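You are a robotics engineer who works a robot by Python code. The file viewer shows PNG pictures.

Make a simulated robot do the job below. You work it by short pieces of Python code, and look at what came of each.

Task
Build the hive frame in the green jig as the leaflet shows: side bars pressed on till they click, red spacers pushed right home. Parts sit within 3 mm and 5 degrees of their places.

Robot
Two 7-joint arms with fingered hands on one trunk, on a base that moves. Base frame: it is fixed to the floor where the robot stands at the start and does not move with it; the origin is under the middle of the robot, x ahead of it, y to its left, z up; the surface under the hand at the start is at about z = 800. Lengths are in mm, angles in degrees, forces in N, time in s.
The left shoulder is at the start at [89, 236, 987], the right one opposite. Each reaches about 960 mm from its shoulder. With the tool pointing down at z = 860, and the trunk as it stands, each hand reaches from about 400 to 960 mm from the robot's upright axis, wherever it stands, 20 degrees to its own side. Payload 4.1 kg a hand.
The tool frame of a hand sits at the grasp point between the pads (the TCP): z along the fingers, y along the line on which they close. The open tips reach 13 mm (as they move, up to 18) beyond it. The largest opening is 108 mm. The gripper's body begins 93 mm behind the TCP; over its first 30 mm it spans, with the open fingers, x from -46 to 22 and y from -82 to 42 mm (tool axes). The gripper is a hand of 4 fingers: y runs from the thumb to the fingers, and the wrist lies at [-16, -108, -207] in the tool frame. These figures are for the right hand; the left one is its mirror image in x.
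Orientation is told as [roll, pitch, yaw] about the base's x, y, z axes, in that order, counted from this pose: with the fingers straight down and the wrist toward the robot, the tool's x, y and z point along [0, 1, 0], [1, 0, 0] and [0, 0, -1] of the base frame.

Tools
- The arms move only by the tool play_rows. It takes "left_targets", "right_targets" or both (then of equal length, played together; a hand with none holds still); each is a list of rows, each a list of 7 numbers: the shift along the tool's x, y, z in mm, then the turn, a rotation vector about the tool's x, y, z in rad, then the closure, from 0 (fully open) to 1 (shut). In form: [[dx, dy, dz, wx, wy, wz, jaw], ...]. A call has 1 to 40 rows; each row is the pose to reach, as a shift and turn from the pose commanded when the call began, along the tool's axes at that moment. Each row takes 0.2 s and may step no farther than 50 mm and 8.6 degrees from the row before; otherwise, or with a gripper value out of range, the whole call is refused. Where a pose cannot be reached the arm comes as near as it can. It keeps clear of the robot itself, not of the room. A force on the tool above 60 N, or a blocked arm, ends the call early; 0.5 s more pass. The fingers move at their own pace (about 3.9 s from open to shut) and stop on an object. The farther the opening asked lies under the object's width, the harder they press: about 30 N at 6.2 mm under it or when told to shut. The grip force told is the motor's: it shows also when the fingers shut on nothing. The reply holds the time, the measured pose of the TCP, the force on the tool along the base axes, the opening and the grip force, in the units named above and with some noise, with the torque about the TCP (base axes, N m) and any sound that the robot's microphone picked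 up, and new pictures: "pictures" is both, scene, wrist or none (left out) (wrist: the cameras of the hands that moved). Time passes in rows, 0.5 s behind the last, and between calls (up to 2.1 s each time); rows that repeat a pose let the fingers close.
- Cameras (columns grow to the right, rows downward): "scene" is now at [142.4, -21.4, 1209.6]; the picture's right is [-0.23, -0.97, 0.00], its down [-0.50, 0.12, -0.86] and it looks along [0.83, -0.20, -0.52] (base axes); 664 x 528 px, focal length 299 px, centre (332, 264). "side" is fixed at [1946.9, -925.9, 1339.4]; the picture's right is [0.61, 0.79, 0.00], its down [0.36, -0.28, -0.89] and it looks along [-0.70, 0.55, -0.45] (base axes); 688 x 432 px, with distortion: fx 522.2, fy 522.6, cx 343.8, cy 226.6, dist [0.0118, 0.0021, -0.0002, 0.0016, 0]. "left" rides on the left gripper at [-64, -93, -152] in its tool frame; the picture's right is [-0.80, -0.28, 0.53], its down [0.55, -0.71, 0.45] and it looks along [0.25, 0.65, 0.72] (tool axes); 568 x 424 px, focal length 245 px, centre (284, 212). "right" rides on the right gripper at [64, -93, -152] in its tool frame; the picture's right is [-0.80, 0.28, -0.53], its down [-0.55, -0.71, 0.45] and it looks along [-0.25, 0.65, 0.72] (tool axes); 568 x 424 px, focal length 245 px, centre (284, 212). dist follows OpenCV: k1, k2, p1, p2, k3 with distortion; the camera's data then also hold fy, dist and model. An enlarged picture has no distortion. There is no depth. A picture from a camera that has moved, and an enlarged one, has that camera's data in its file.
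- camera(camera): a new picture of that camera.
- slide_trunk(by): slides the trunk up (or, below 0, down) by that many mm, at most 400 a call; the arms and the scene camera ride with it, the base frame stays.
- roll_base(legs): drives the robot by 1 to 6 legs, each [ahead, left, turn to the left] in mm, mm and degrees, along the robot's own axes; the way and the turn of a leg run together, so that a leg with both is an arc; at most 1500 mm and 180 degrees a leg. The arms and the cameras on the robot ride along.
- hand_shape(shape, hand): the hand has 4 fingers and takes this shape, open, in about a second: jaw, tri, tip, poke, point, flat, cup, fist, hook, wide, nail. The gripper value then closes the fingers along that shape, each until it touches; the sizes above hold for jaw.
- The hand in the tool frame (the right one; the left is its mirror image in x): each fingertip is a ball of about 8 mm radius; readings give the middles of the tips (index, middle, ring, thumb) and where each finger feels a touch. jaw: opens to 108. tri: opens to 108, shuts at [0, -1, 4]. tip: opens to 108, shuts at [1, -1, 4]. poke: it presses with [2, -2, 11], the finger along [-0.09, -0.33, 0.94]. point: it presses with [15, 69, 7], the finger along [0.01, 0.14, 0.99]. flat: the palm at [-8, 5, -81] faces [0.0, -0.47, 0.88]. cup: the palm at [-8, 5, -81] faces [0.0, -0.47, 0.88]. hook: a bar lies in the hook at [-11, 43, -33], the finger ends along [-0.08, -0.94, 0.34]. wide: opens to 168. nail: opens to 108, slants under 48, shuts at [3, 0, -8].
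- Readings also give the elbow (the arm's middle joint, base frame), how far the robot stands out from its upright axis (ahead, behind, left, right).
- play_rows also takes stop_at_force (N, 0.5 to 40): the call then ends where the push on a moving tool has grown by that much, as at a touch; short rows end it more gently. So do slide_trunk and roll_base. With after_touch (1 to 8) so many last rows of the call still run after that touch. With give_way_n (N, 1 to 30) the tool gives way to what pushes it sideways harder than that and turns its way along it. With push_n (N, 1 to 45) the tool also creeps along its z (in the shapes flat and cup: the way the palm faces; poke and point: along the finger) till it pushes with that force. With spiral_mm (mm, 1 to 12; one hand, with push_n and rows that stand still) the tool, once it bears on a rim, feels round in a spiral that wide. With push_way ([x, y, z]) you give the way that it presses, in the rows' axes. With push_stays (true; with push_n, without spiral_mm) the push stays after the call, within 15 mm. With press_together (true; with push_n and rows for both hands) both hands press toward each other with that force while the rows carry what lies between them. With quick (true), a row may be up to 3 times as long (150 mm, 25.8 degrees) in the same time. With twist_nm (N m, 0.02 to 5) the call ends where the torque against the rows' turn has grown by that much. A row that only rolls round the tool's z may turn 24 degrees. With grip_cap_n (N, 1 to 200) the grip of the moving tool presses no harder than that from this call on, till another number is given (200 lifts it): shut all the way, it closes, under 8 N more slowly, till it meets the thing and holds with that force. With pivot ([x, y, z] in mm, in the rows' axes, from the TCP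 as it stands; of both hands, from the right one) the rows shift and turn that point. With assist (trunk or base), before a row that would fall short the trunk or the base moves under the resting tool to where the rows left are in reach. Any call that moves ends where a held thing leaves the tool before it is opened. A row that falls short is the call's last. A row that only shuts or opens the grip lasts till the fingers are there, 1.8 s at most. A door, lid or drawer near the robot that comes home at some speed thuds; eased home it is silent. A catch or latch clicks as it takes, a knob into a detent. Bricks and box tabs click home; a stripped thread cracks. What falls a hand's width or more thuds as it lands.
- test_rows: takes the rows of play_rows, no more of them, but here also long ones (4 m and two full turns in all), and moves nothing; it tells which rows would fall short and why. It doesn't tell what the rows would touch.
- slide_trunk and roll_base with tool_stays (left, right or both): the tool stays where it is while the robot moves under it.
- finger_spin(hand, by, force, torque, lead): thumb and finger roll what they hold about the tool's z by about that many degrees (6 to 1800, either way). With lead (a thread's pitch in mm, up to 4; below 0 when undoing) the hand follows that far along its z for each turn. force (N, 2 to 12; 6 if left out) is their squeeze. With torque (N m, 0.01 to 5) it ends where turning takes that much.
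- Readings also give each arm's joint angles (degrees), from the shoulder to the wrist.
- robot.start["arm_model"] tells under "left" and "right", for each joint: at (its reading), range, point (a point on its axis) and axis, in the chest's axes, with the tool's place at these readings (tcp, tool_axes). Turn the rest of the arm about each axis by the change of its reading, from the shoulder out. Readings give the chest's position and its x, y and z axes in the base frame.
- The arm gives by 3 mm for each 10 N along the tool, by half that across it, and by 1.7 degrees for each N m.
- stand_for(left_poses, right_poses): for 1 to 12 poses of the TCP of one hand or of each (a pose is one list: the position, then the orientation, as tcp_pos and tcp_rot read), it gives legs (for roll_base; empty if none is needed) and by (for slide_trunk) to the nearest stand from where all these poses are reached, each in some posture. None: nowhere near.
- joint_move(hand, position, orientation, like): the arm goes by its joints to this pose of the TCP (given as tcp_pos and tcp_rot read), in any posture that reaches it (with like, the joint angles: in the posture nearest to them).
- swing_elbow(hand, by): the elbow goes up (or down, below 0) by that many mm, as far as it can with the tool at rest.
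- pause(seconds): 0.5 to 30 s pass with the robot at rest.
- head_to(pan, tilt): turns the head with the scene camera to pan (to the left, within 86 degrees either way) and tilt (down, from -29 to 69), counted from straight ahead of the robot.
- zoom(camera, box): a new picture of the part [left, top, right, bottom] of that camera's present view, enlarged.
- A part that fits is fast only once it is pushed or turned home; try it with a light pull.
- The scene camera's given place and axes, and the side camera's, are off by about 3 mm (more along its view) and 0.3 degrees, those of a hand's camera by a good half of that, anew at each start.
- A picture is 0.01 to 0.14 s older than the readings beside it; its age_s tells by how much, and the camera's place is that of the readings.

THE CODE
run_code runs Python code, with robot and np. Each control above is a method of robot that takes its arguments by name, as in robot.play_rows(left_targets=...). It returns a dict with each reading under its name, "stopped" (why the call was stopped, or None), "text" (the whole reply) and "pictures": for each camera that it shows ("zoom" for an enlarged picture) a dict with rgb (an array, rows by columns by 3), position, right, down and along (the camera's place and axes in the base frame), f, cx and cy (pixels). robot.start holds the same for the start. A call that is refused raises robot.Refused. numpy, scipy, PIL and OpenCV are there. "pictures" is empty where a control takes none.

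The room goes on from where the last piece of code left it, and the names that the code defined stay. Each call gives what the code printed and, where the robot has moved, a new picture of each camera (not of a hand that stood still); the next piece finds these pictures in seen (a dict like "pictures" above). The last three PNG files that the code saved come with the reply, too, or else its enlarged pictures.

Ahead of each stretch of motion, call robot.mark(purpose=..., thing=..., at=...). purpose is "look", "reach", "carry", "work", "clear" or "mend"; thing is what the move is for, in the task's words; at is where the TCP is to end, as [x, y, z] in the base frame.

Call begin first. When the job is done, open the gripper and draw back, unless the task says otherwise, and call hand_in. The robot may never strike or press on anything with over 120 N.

Request:
begin()

```text
The code runs in /workdir/runs/start0.
t: 0.0
left_tcp_pos: [623.1, 258.3, 984.8]
left_tcp_rot: [0.0, 0.1, 0.0]
left_force: [-0.9, -0.7, -0.1]
left_moment: [-0.01, 0.01, 0.01]
left_grip_width: 107.5
left_grip_force: 0.0
left_shape: jaw
left_fingertips: [[-8.4, 61.5, 3.8], [10.1, 62.0, 3.9], [28.0, 61.3, -0.2], [7.0, -61.9, 2.3]]
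left_joint angles: [63.7, 52.5, -19.1, 119.6, 61.9, -115.4, 55.3]
left_elbow: [386.7, 474.2, 943.5]
right_tcp_pos: [505.7, -244.6, 1021.0]
right_tcp_rot: [0.0, 0.1, 0.0]
right_force: [0.7, -0.8, 0.2]
right_moment: [0.02, 0.0, -0.01]
right_grip_width: 107.6
right_grip_force: 0.0
right_shape: jaw
right_fingertips: [[8.3, 61.7, 3.9], [-9.9, 62.2, 4.5], [-28.3, 61.5, -0.3], [-7.2, -61.6, 2.2]]
right_joint angles: [79.3, 75.4, -30.3, 114.4, -95.9, 103.5, -126.1]
right_elbow: [308.4, -543.2, 1074.5]
trunk travel left (down, up): [-482.0, 458.0]
robot x, y, heading: [0.4, 1.1, 0.0]
stands out: [704.0, 289.0, 554.0, 621.0]
chest position: [3.4, 0.2, 976.0]
chest axes: [[1.0, 0.0, -0.004], [0.0, 1.0, 0.0002], [0.004, -0.0002, 1.0]]
head pan, tilt: [-13.6, 30.8]
at 0 s; pictures: scene, right, left, side
```

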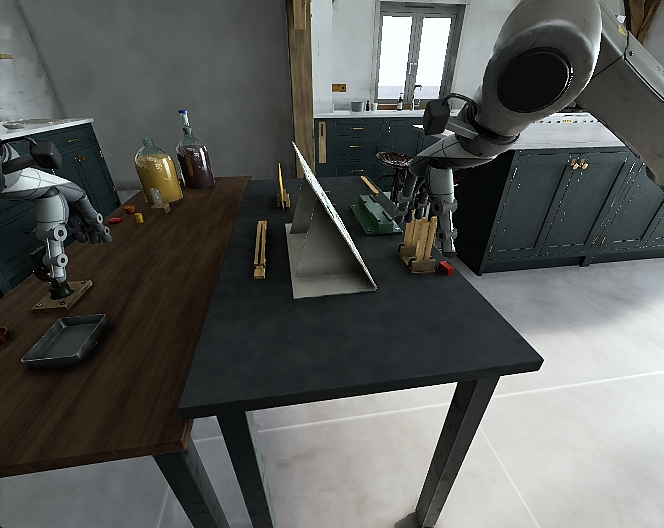

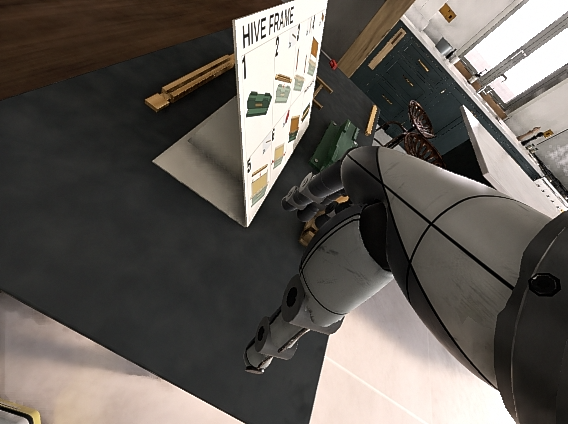

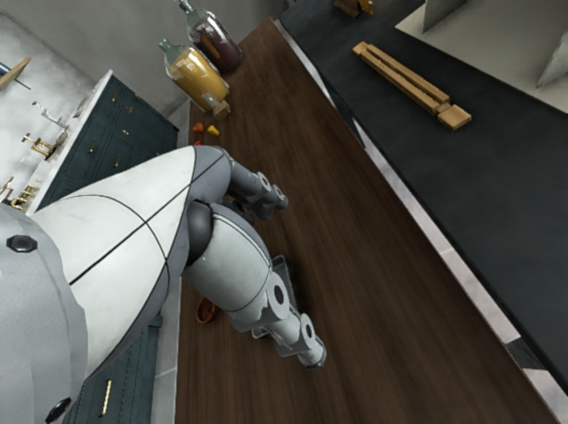

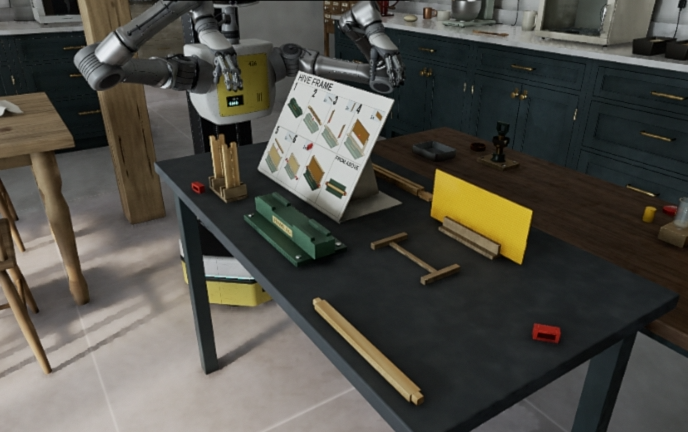

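```python
from PIL import Image
def sv(p,n):
    Image.fromarray(p['rgb']).save(n)
def zoom(cam,box,n):
    r=robot.zoom(camera=cam,box=box); p=r['pictures']['zoom']; sv(p,n); return p
z1=zoom('side',[250,60,410,230],'z1.png')
print({k:v for k,v in z1.items() if k!='rgb'}, z1['rgb'].shape)
z2=zoom('right',[220,0,340,230],'z2.png')
print(robot.start.keys())
print(robot.start['arm_model'])
for k,p in robot.start['pictures'].items(): print(k,{a:b for a,b in p.items() if a!='rgb'})
```

```text
{'position': array([1946.9, -925.9, 1339.4]), 'right': array([0.6138, 0.7895, 0.    ]), 'down': array([ 0.3568, -0.2774, -0.8921]), 'along': array([-0.7043,  0.5475, -0.4519]), 'f': 1333.4, 'cx': 379.3, 'cy': 424.4, 'age_s': 0.104} (433, 688, 3)
dict_keys(['stopped', 'text', 't', 'left_tcp_pos', 'left_tcp_rot', 'left_force', 'left_moment', 'left_grip_width', 'left_grip_force', 'left_shape', 'left_fingertips', 'left_joint angles', 'left_elbow', 'right_tcp_pos', 'right_tcp_rot', 'right_force', 'right_moment', 'right_grip_width', 'right_grip_force', 'right_shape', 'right_fingertips', 'right_joint angles', 'right_elbow', 'trunk travel left (down, up)', 'robot x, y, heading', 'stands out', 'chest position', 'chest axes', 'head pan, tilt', 'pictures', 'arm_model'])
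{'left': {'at': [63.67, 52.46, -19.11, 119.6, 61.88, -115.39, 55.34], 'range': [[-66.0, 170.0], [-23.0, 147.0], [-147.0, 147.0], [2.0, 144.0], [-164.0, 164.0], [-115.0, 115.0], [-172.0, 172.0]], 'point': [[66.1, 165.9, 0.5], [85.6, 235.9, 12.1], [169.7, 311.6, -7.7], [384.5, 472.9, -33.3], [429.3, 405.0, 41.0], [505.1, 275.2, 220.1], [538.5, 275.2, 176.4]], 'axis': [[0.0012, -0.9554, -0.2953], [0.4401, -0.2647, 0.858], [-0.7324, -0.6586, 0.1726], [0.3467, -0.579, -0.738], [-0.1477, 0.7433, -0.6525], [-0.6534, -0.5686, -0.4997], [-0.6074, -0.0002, 0.7944]], 'slides': [False, False, False, False, False, False, False], 'tcp': [614.7, 259.0, 13.9], 'tool_axes': [[0.0, 1.0, 0.0003], [1.0, 0.0, 0.007], [0.007, 0.0003, -1.0]]}, 'right': {'at': [79.27, 75.35, -30.3, 114.42, -95.91, 103.48, -126.12], 'range': [[-66.0, 170.0], [-23.0, 147.0], [-147.0, 147.0], [2.0, 144.0], [-164.0, 164.0], [-115.0, 115.0], [-172.0, 172.0]], 'point': [[66.1, -165.4, 0.6], [87.4, -233.8, 17.6], [146.9, -330.3, 35.9], [303.9, -540.4, 99.4], [359.4, -475.3, 168.9], [387.9, -260.5, 256.5], [421.3, -260.5, 212.8]], 'axis': [[-0.0012, -0.9553, 0.2957], [-0.1825, -0.2906, -0.9393], [0.5177, -0.8406, 0.1595], [-0.6296, -0.2481, 0.7362], [0.3134, 0.786, 0.5329], [-0.6423, 0.5888, -0.4907], [0.6072, 0.0001, -0.7946]], 'slides': [False, False, False, False, False, False, False], 'tcp': [497.5, -244.3, 50.3], 'tool_axes': [[-0.0007, 1.0, -0.0004], [1.0, 0.0007, 0.0067], [0.0067, -0.0004, -1.0]]}}
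scene {'position': array([ 142.4,  -21.4, 1209.6]), 'right': array([-2.346e-01, -9.721e-01,  7.000e-04]), 'down': array([-0.5016,  0.1204, -0.8567]), 'along': array([ 0.8327, -0.2013, -0.5159]), 'f': 299.4, 'cx': 332.0, 'cy': 264.0, 'age_s': 0.039}
right {'position': array([ 413.3, -180.8, 1173.3]), 'right': array([ 0.2841, -0.7967,  0.5335]), 'down': array([-0.706 , -0.5502, -0.4459]), 'along': array([ 0.6487, -0.2499, -0.7187]), 'f': 245.0, 'cx': 284.0, 'cy': 212.0, 'age_s': 0.033}
left {'position': array([ 529.6,  193.9, 1136.3]), 'right': array([-0.2837, -0.7969, -0.5334]), 'down': array([-0.7056,  0.5502, -0.4466]), 'along': array([ 0.6493,  0.2496, -0.7184]), 'f': 245.0, 'cx': 284.0, 'cy': 212.0, 'age_s': 0.05}
side {'position': array([1946.9, -925.9, 1339.4]), 'right': array([0.6138, 0.7895, 0.    ]), 'down': array([ 0.3568, -0.2774, -0.8921]), 'along': array([-0.7043,  0.5475, -0.4519]), 'f': 522.2, 'cx': 343.8, 'cy': 226.6, 'fy': 522.6, 'dist': array([ 0.0118,  0.0021, -0.0002,  0.0016,  0.    ]), 'model': 'radial', 'age_s': 0.104}
at 0 s; pictures: z1.png, z2.png
```

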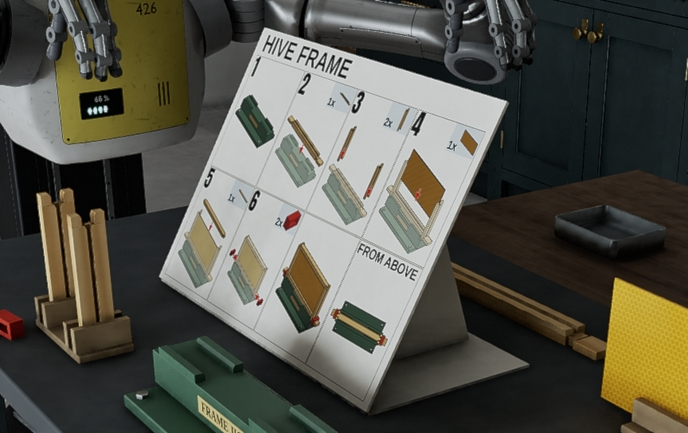

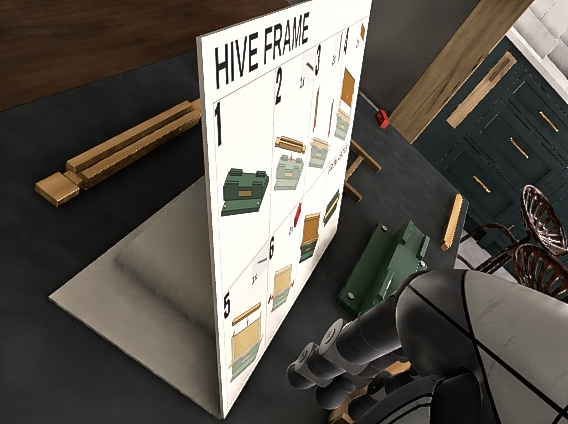

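```python
import cv2
def zoomup(cam,box,n,s=2):
    r=robot.zoom(camera=cam,box=box); p=r['pictures']['zoom']
    im=cv2.resize(p['rgb'],None,fx=s,fy=s,interpolation=cv2.INTER_CUBIC)
    Image.fromarray(im).save(n); return p
a=zoomup('side',[280,80,350,155],'z1.png')
b=zoomup('side',[255,125,345,205],'z2.png')
c=zoomup('side',[320,90,395,165],'z3.png')
print(a['f'],b['f'],c['f'])
```

```text
3025.0 2830.2 3021.6
at 0 s; pictures: z1.png, z2.png, z3.png
```

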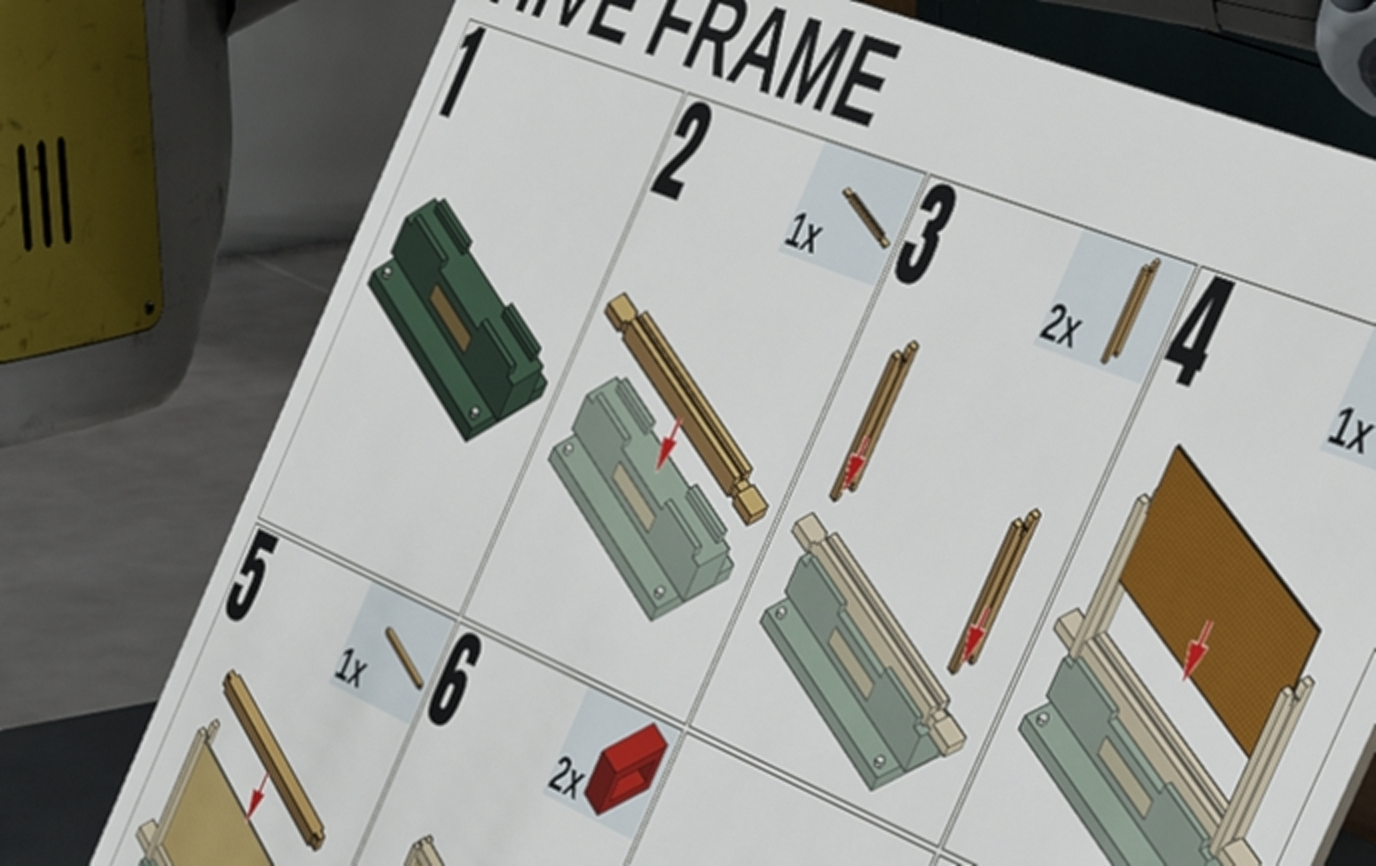

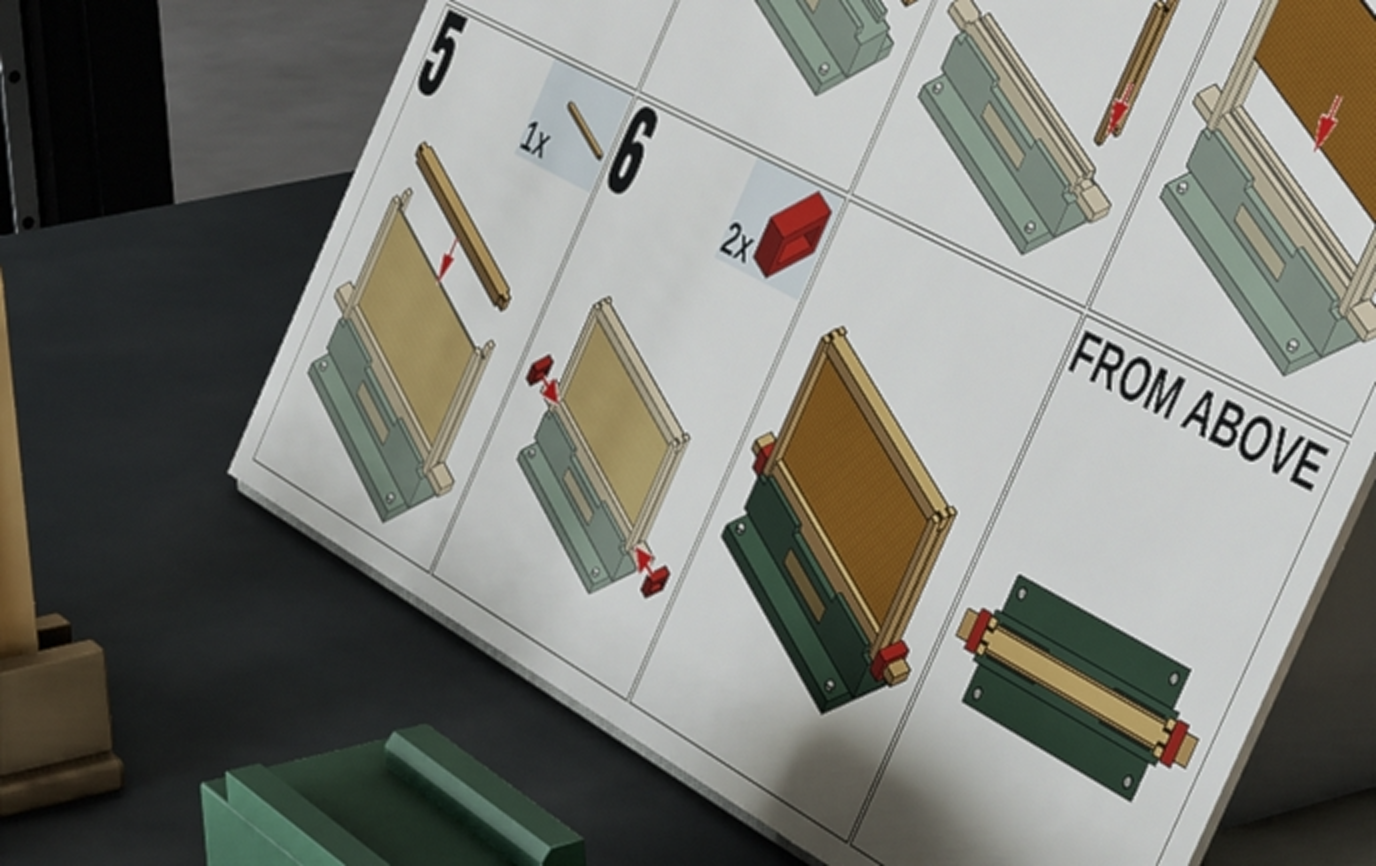

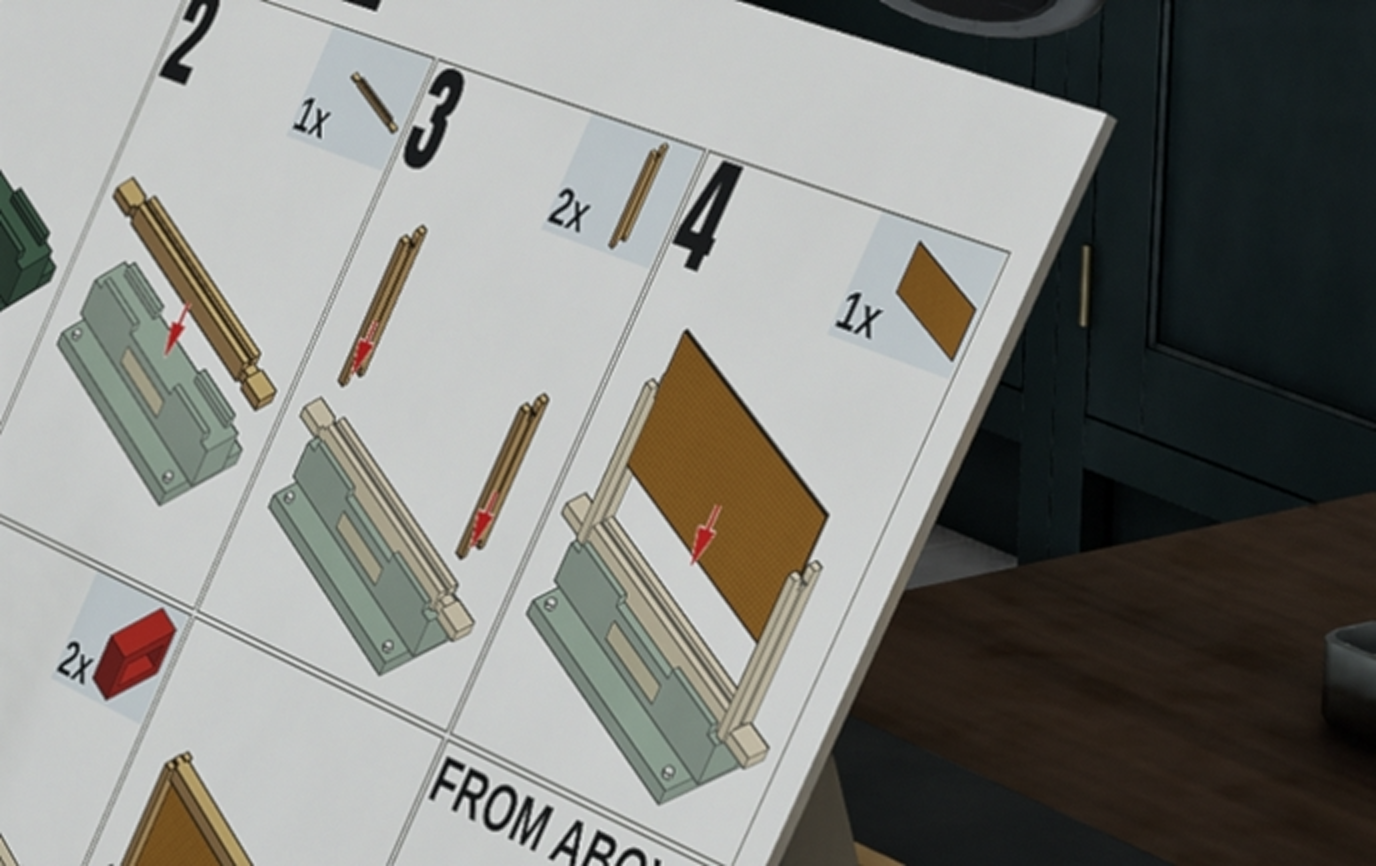

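```python
a=zoomup('side',[180,125,270,210],'z1.png')
b=zoomup('side',[235,180,355,275],'z2.png')
c=zoomup('side',[360,155,545,295],'z3.png')
Z=dict(sb=a,jig=b,sheet=c)
print(a['f'],b['f'],c['f'])
```

```text
2664.2 2382.4 1617.5
at 0 s; pictures: z1.png, z2.png, z3.png
```

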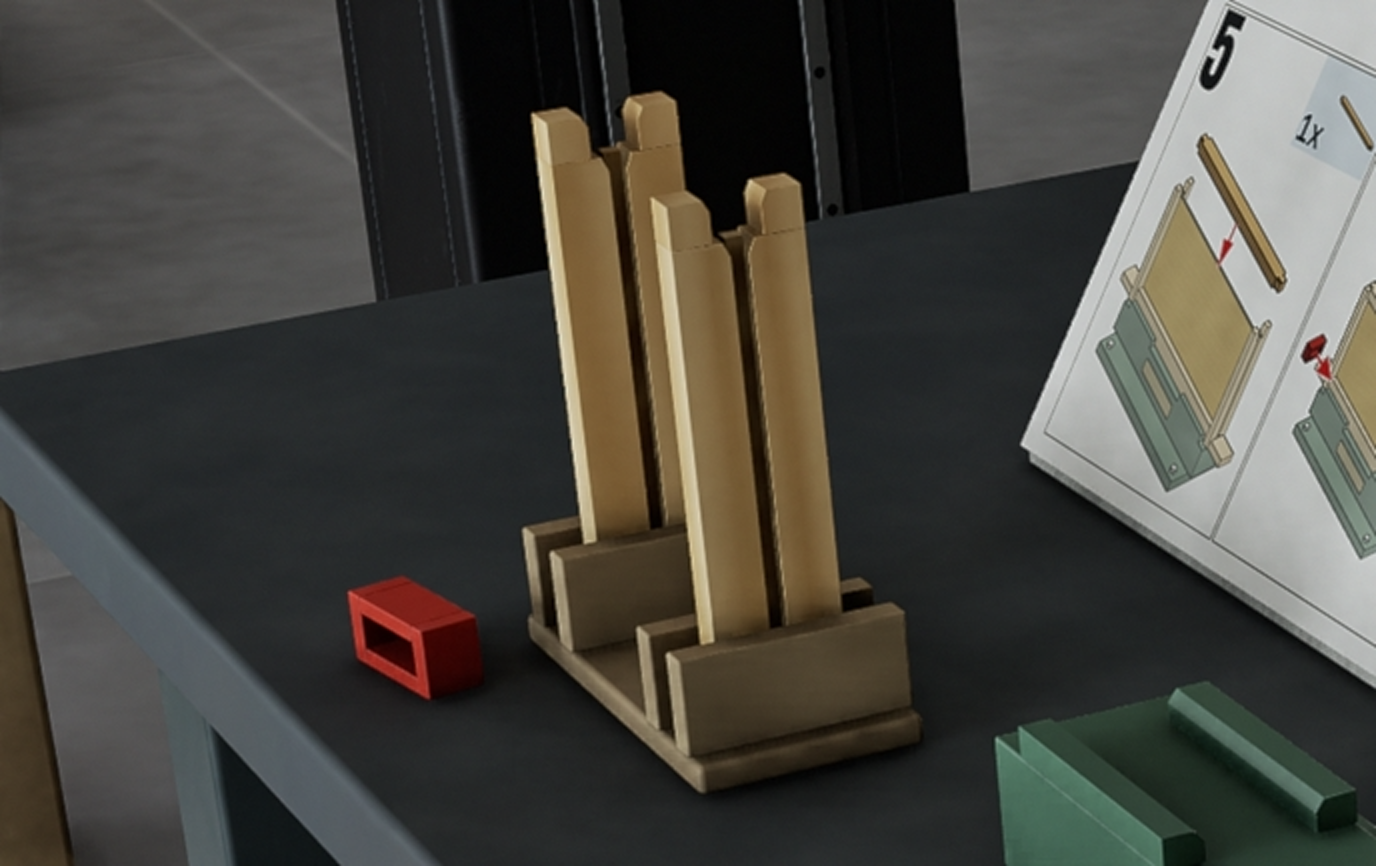

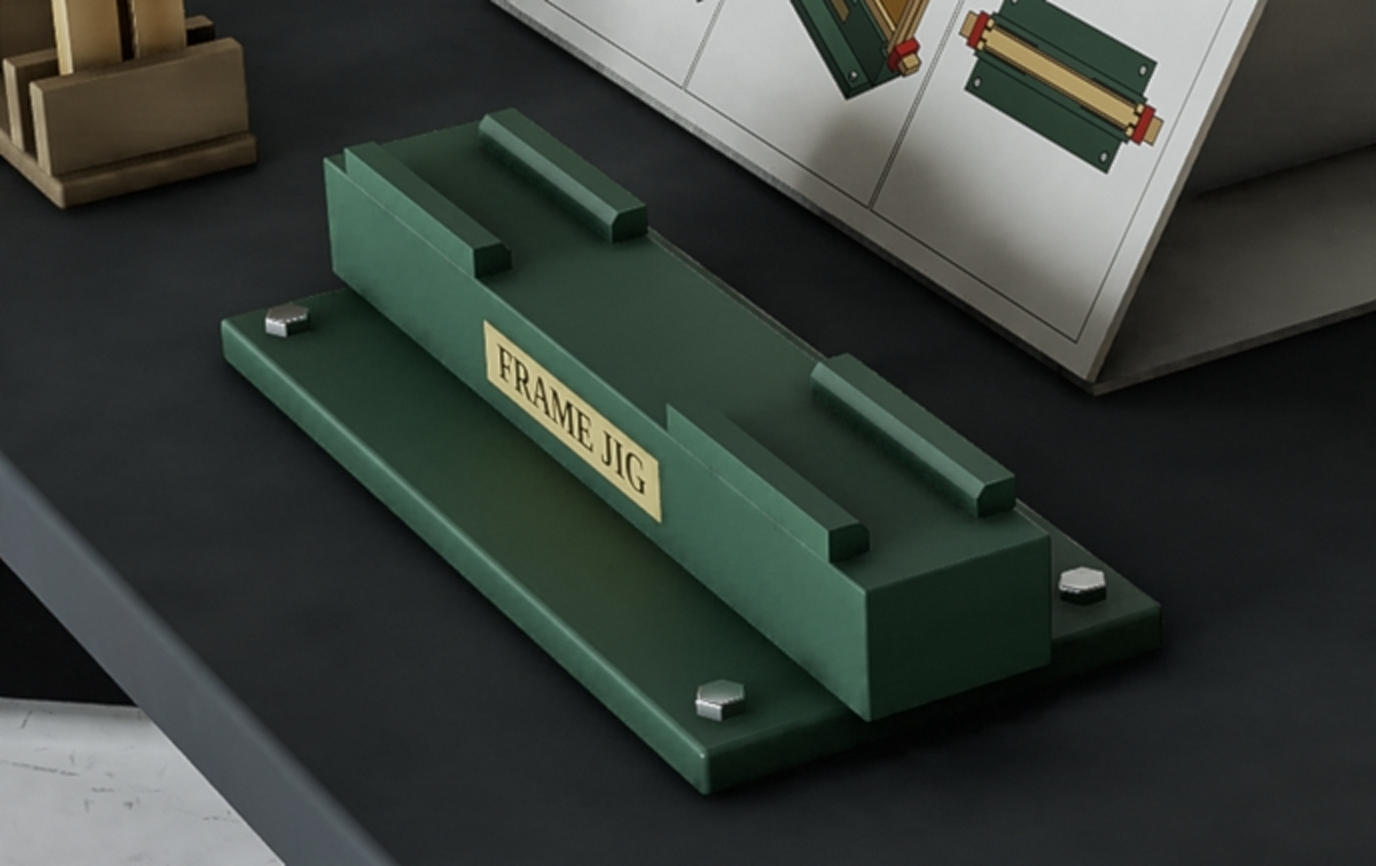

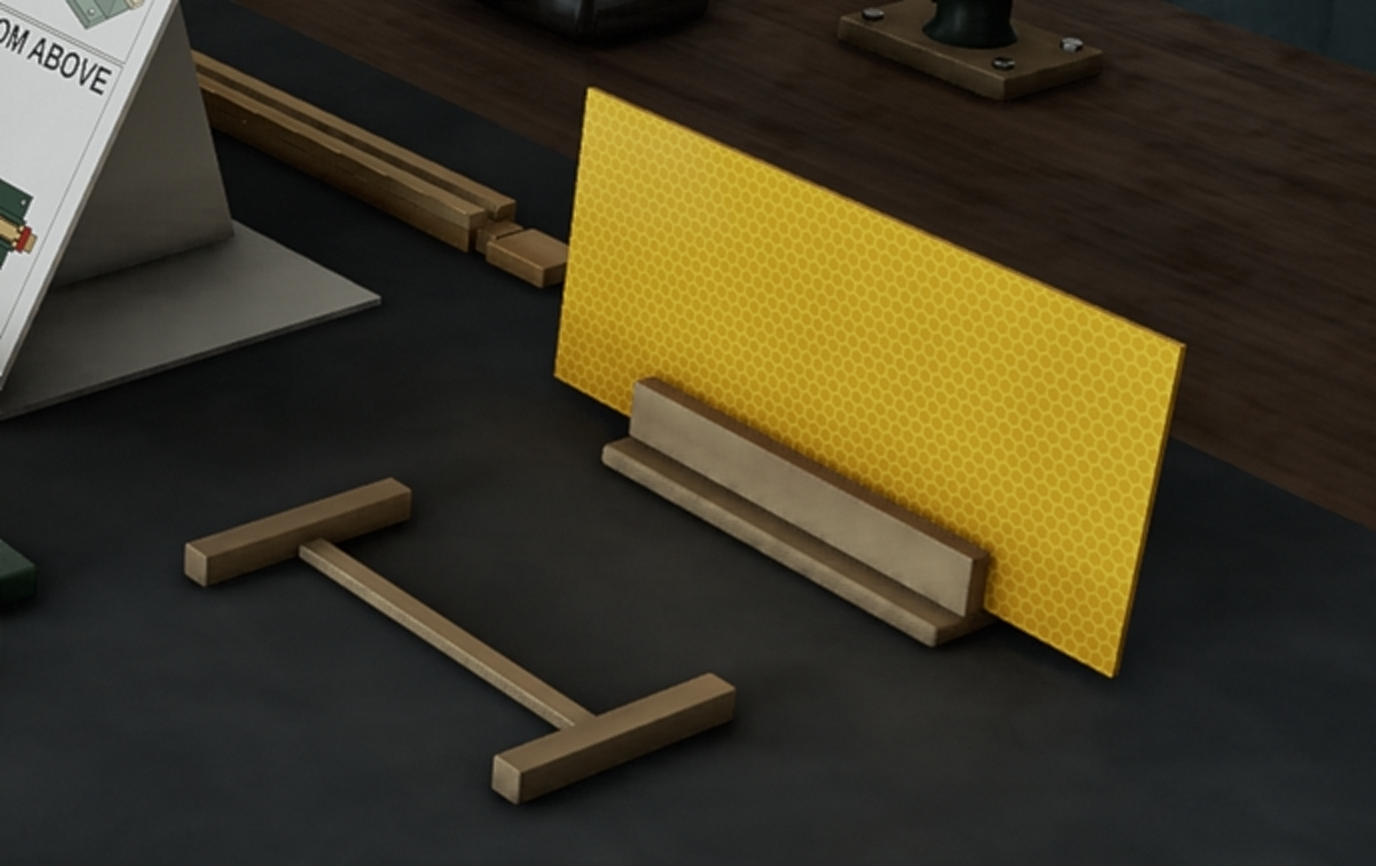

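```python
Z['bot']=zoomup('side',[300,285,440,415],'z1.png')
Z['sp2']=zoomup('side',[505,305,590,360],'z2.png')
Z['top']=zoomup('scene',[225,205,300,290],'z3.png')
```

```text
at 0 s; pictures: z1.png, z2.png, z3.png
```

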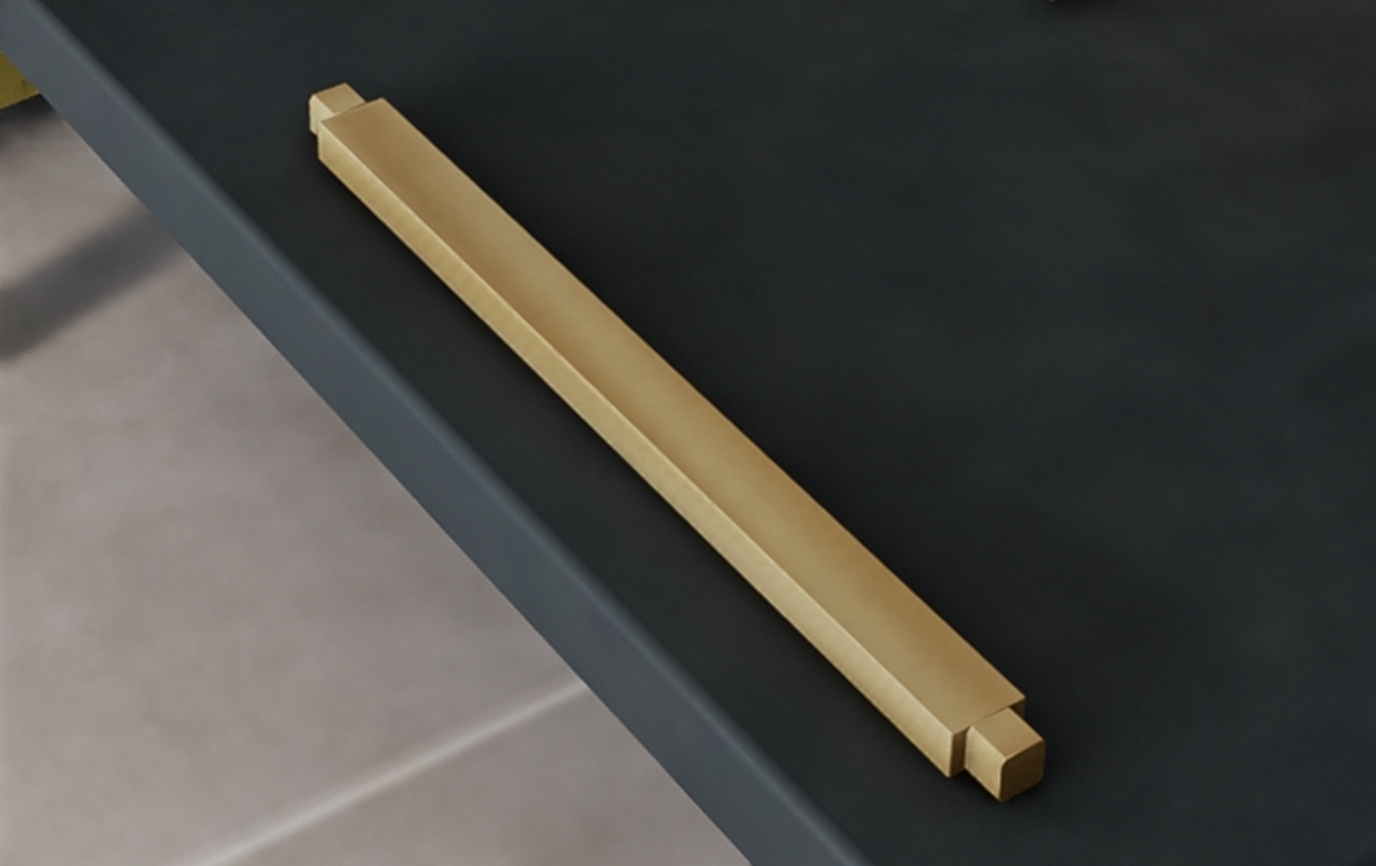

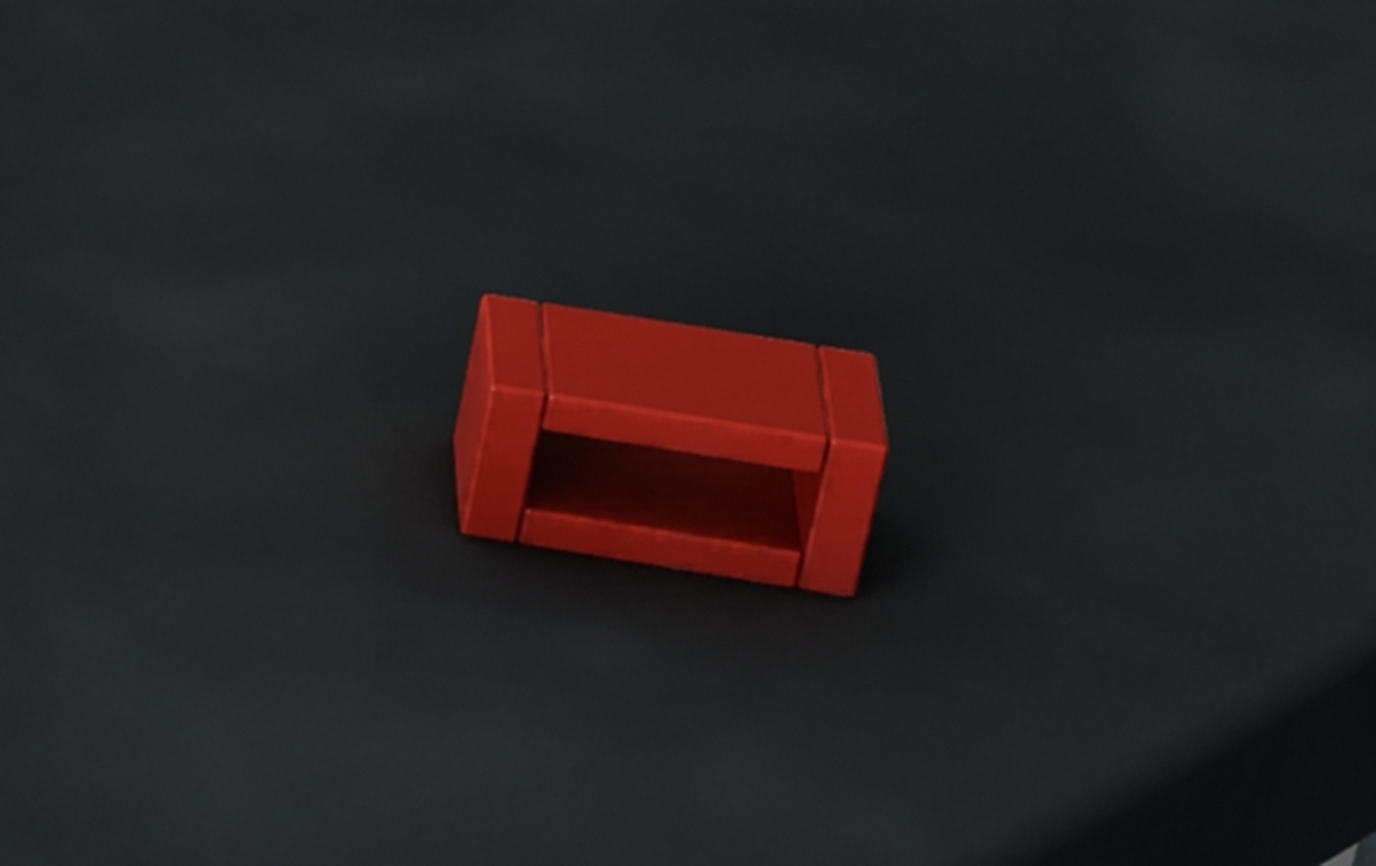

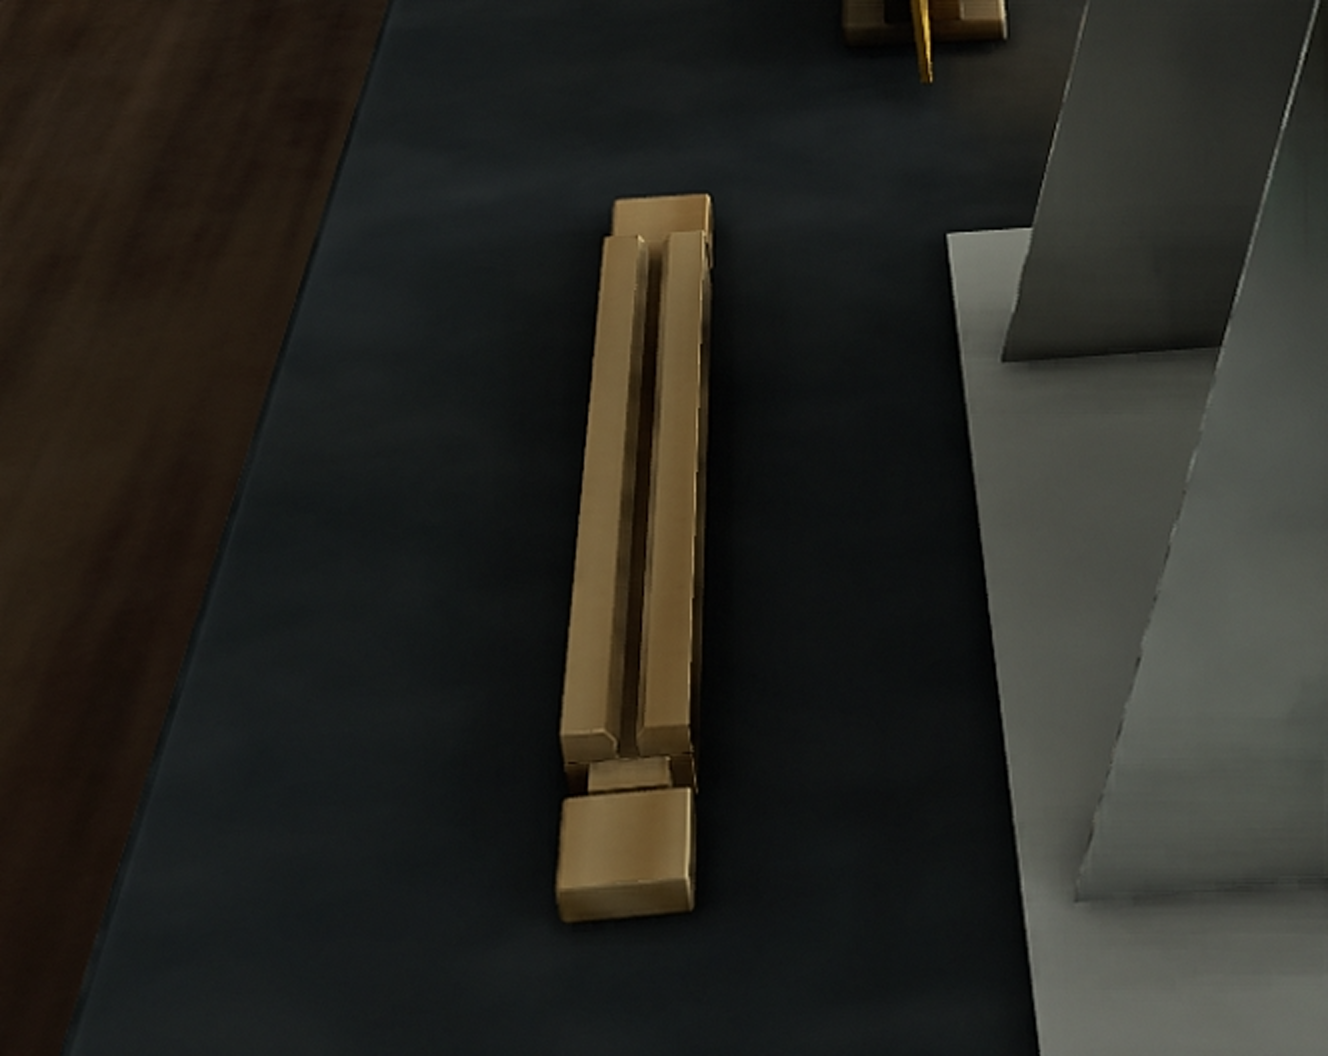

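```python
def ray(p,u,v,s=1):
    # s: upscale of the saved image
    u=(u+0.5)/s-0.5 if False else u/s; v=v/s
    x=(u-p['cx'])/p['f']; y=(v-p['cy'])/p.get('fy',p['f'])
    if 'dist' in p:
        K=np.array([[p['f'],0,p['cx']],[0,p['fy'],p['cy']],[0,0,1]])
        x,y=cv2.undistortPoints(np.array([[[u,v]]],float),K,np.array(p['dist']))[0,0]
    d=x*np.array(p['right'])+y*np.array(p['down'])+np.array(p['along'])
    return np.array(p['position'],float),d/np.linalg.norm(d)
def onz(p,u,v,z,s=1):
    o,d=ray(p,u,v,s); return o+d*(z-o[2])/d[2]
def proj(p,P,s=1):
    q=np.array(P,float)-p['position']
    x=q@p['right']/(q@p['along']); y=q@p['down']/(q@p['along'])
    return np.stack([(p['cx']+p['f']*x)*s,(p['cy']+p.get('fy',p['f'])*y)*s],-1)
def tri(*rays):
    A=np.zeros((3,3));b=np.zeros(3)
    for o,d in rays:
        M=np.eye(3)-np.outer(d,d);A+=M;b+=M@o
    P=np.linalg.solve(A,b)
    return P,[float(np.linalg.norm(np.cross(P-o,d))) for o,d in rays]
np.set_printoptions(precision=1,suppress=True)
S=robot.start['pictures']
print(tri(ray(S['scene'],543,360),ray(S['side'],154,163)))
print(tri(ray(Z['top'],947,234,2),ray(Z['sheet'],381,298,2)))
for n,uv in dict(c1=(543,360),c2=(179,408),c3=(249,181),c4=(360,176),t2=(186,440),t2b=(252,177),lf=(376,289),lb=(294,297),lb2=(286,225)).items(): print(n,onz(S['scene'],*uv,800))
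for n,uv in dict(c1=(154,163),c3=(679,294),e=(420,431),sp1=(198,190),sp2=(546,338),jig=(296,267),jig2=(244,222),bot1=(318,308),bot2=(418,405),sh1=(432,218),sh2=(522,265),rack=(226,203)).items(): print(n,onz(S['side'],*uv,800))
Z['scjig']=zoomup('scene',[335,165,465,285],'z1.png')
Z['ltop']=zoomup('left',[340,30,480,140],'z2.png')
Z['rjig']=zoomup('right',[300,95,390,180],'z3.png')
```

```text
(array([ 407.4, -461.4,  796.5]), [2.506690566726225, 2.506690566726107])
(array([1100.1,  -86. ,  802.2]), [3.63359739949337, 3.633597399493496])
c1 [ 405.  -460.9  800. ]
c2 [456.3 134.5 800. ]
c3 [1666.7   29.8  800. ]
c4 [1628.9 -529.6  800. ]
t2 [404.4 116.6 800. ]
t2b [1738.7   14.6  800. ]
lf [ 669.9 -254.4  800. ]
lb [684.  -64.8 800. ]
lb2 [1088.5  -89.9  800. ]
c1 [ 422.2 -463.7  800. ]
c3 [1691.7   40.6  800. ]
e [1626.  -552.4  800. ]
sp1 [ 699.4 -446.1  800. ]
sp2 [1617.4 -259.1  800. ]
jig [1187.9 -456.   800. ]
jig2 [ 945.  -441.2  800. ]
bot1 [1326.9 -501.2  800. ]
bot2 [1593.1 -522.9  800. ]
sh1 [1198.5  -80.5  800. ]
sh2 [1457.5  -96.2  800. ]
rack [ 821.3 -425.5  800. ]
at 0 s; pictures: z1.png, z2.png, z3.png
```

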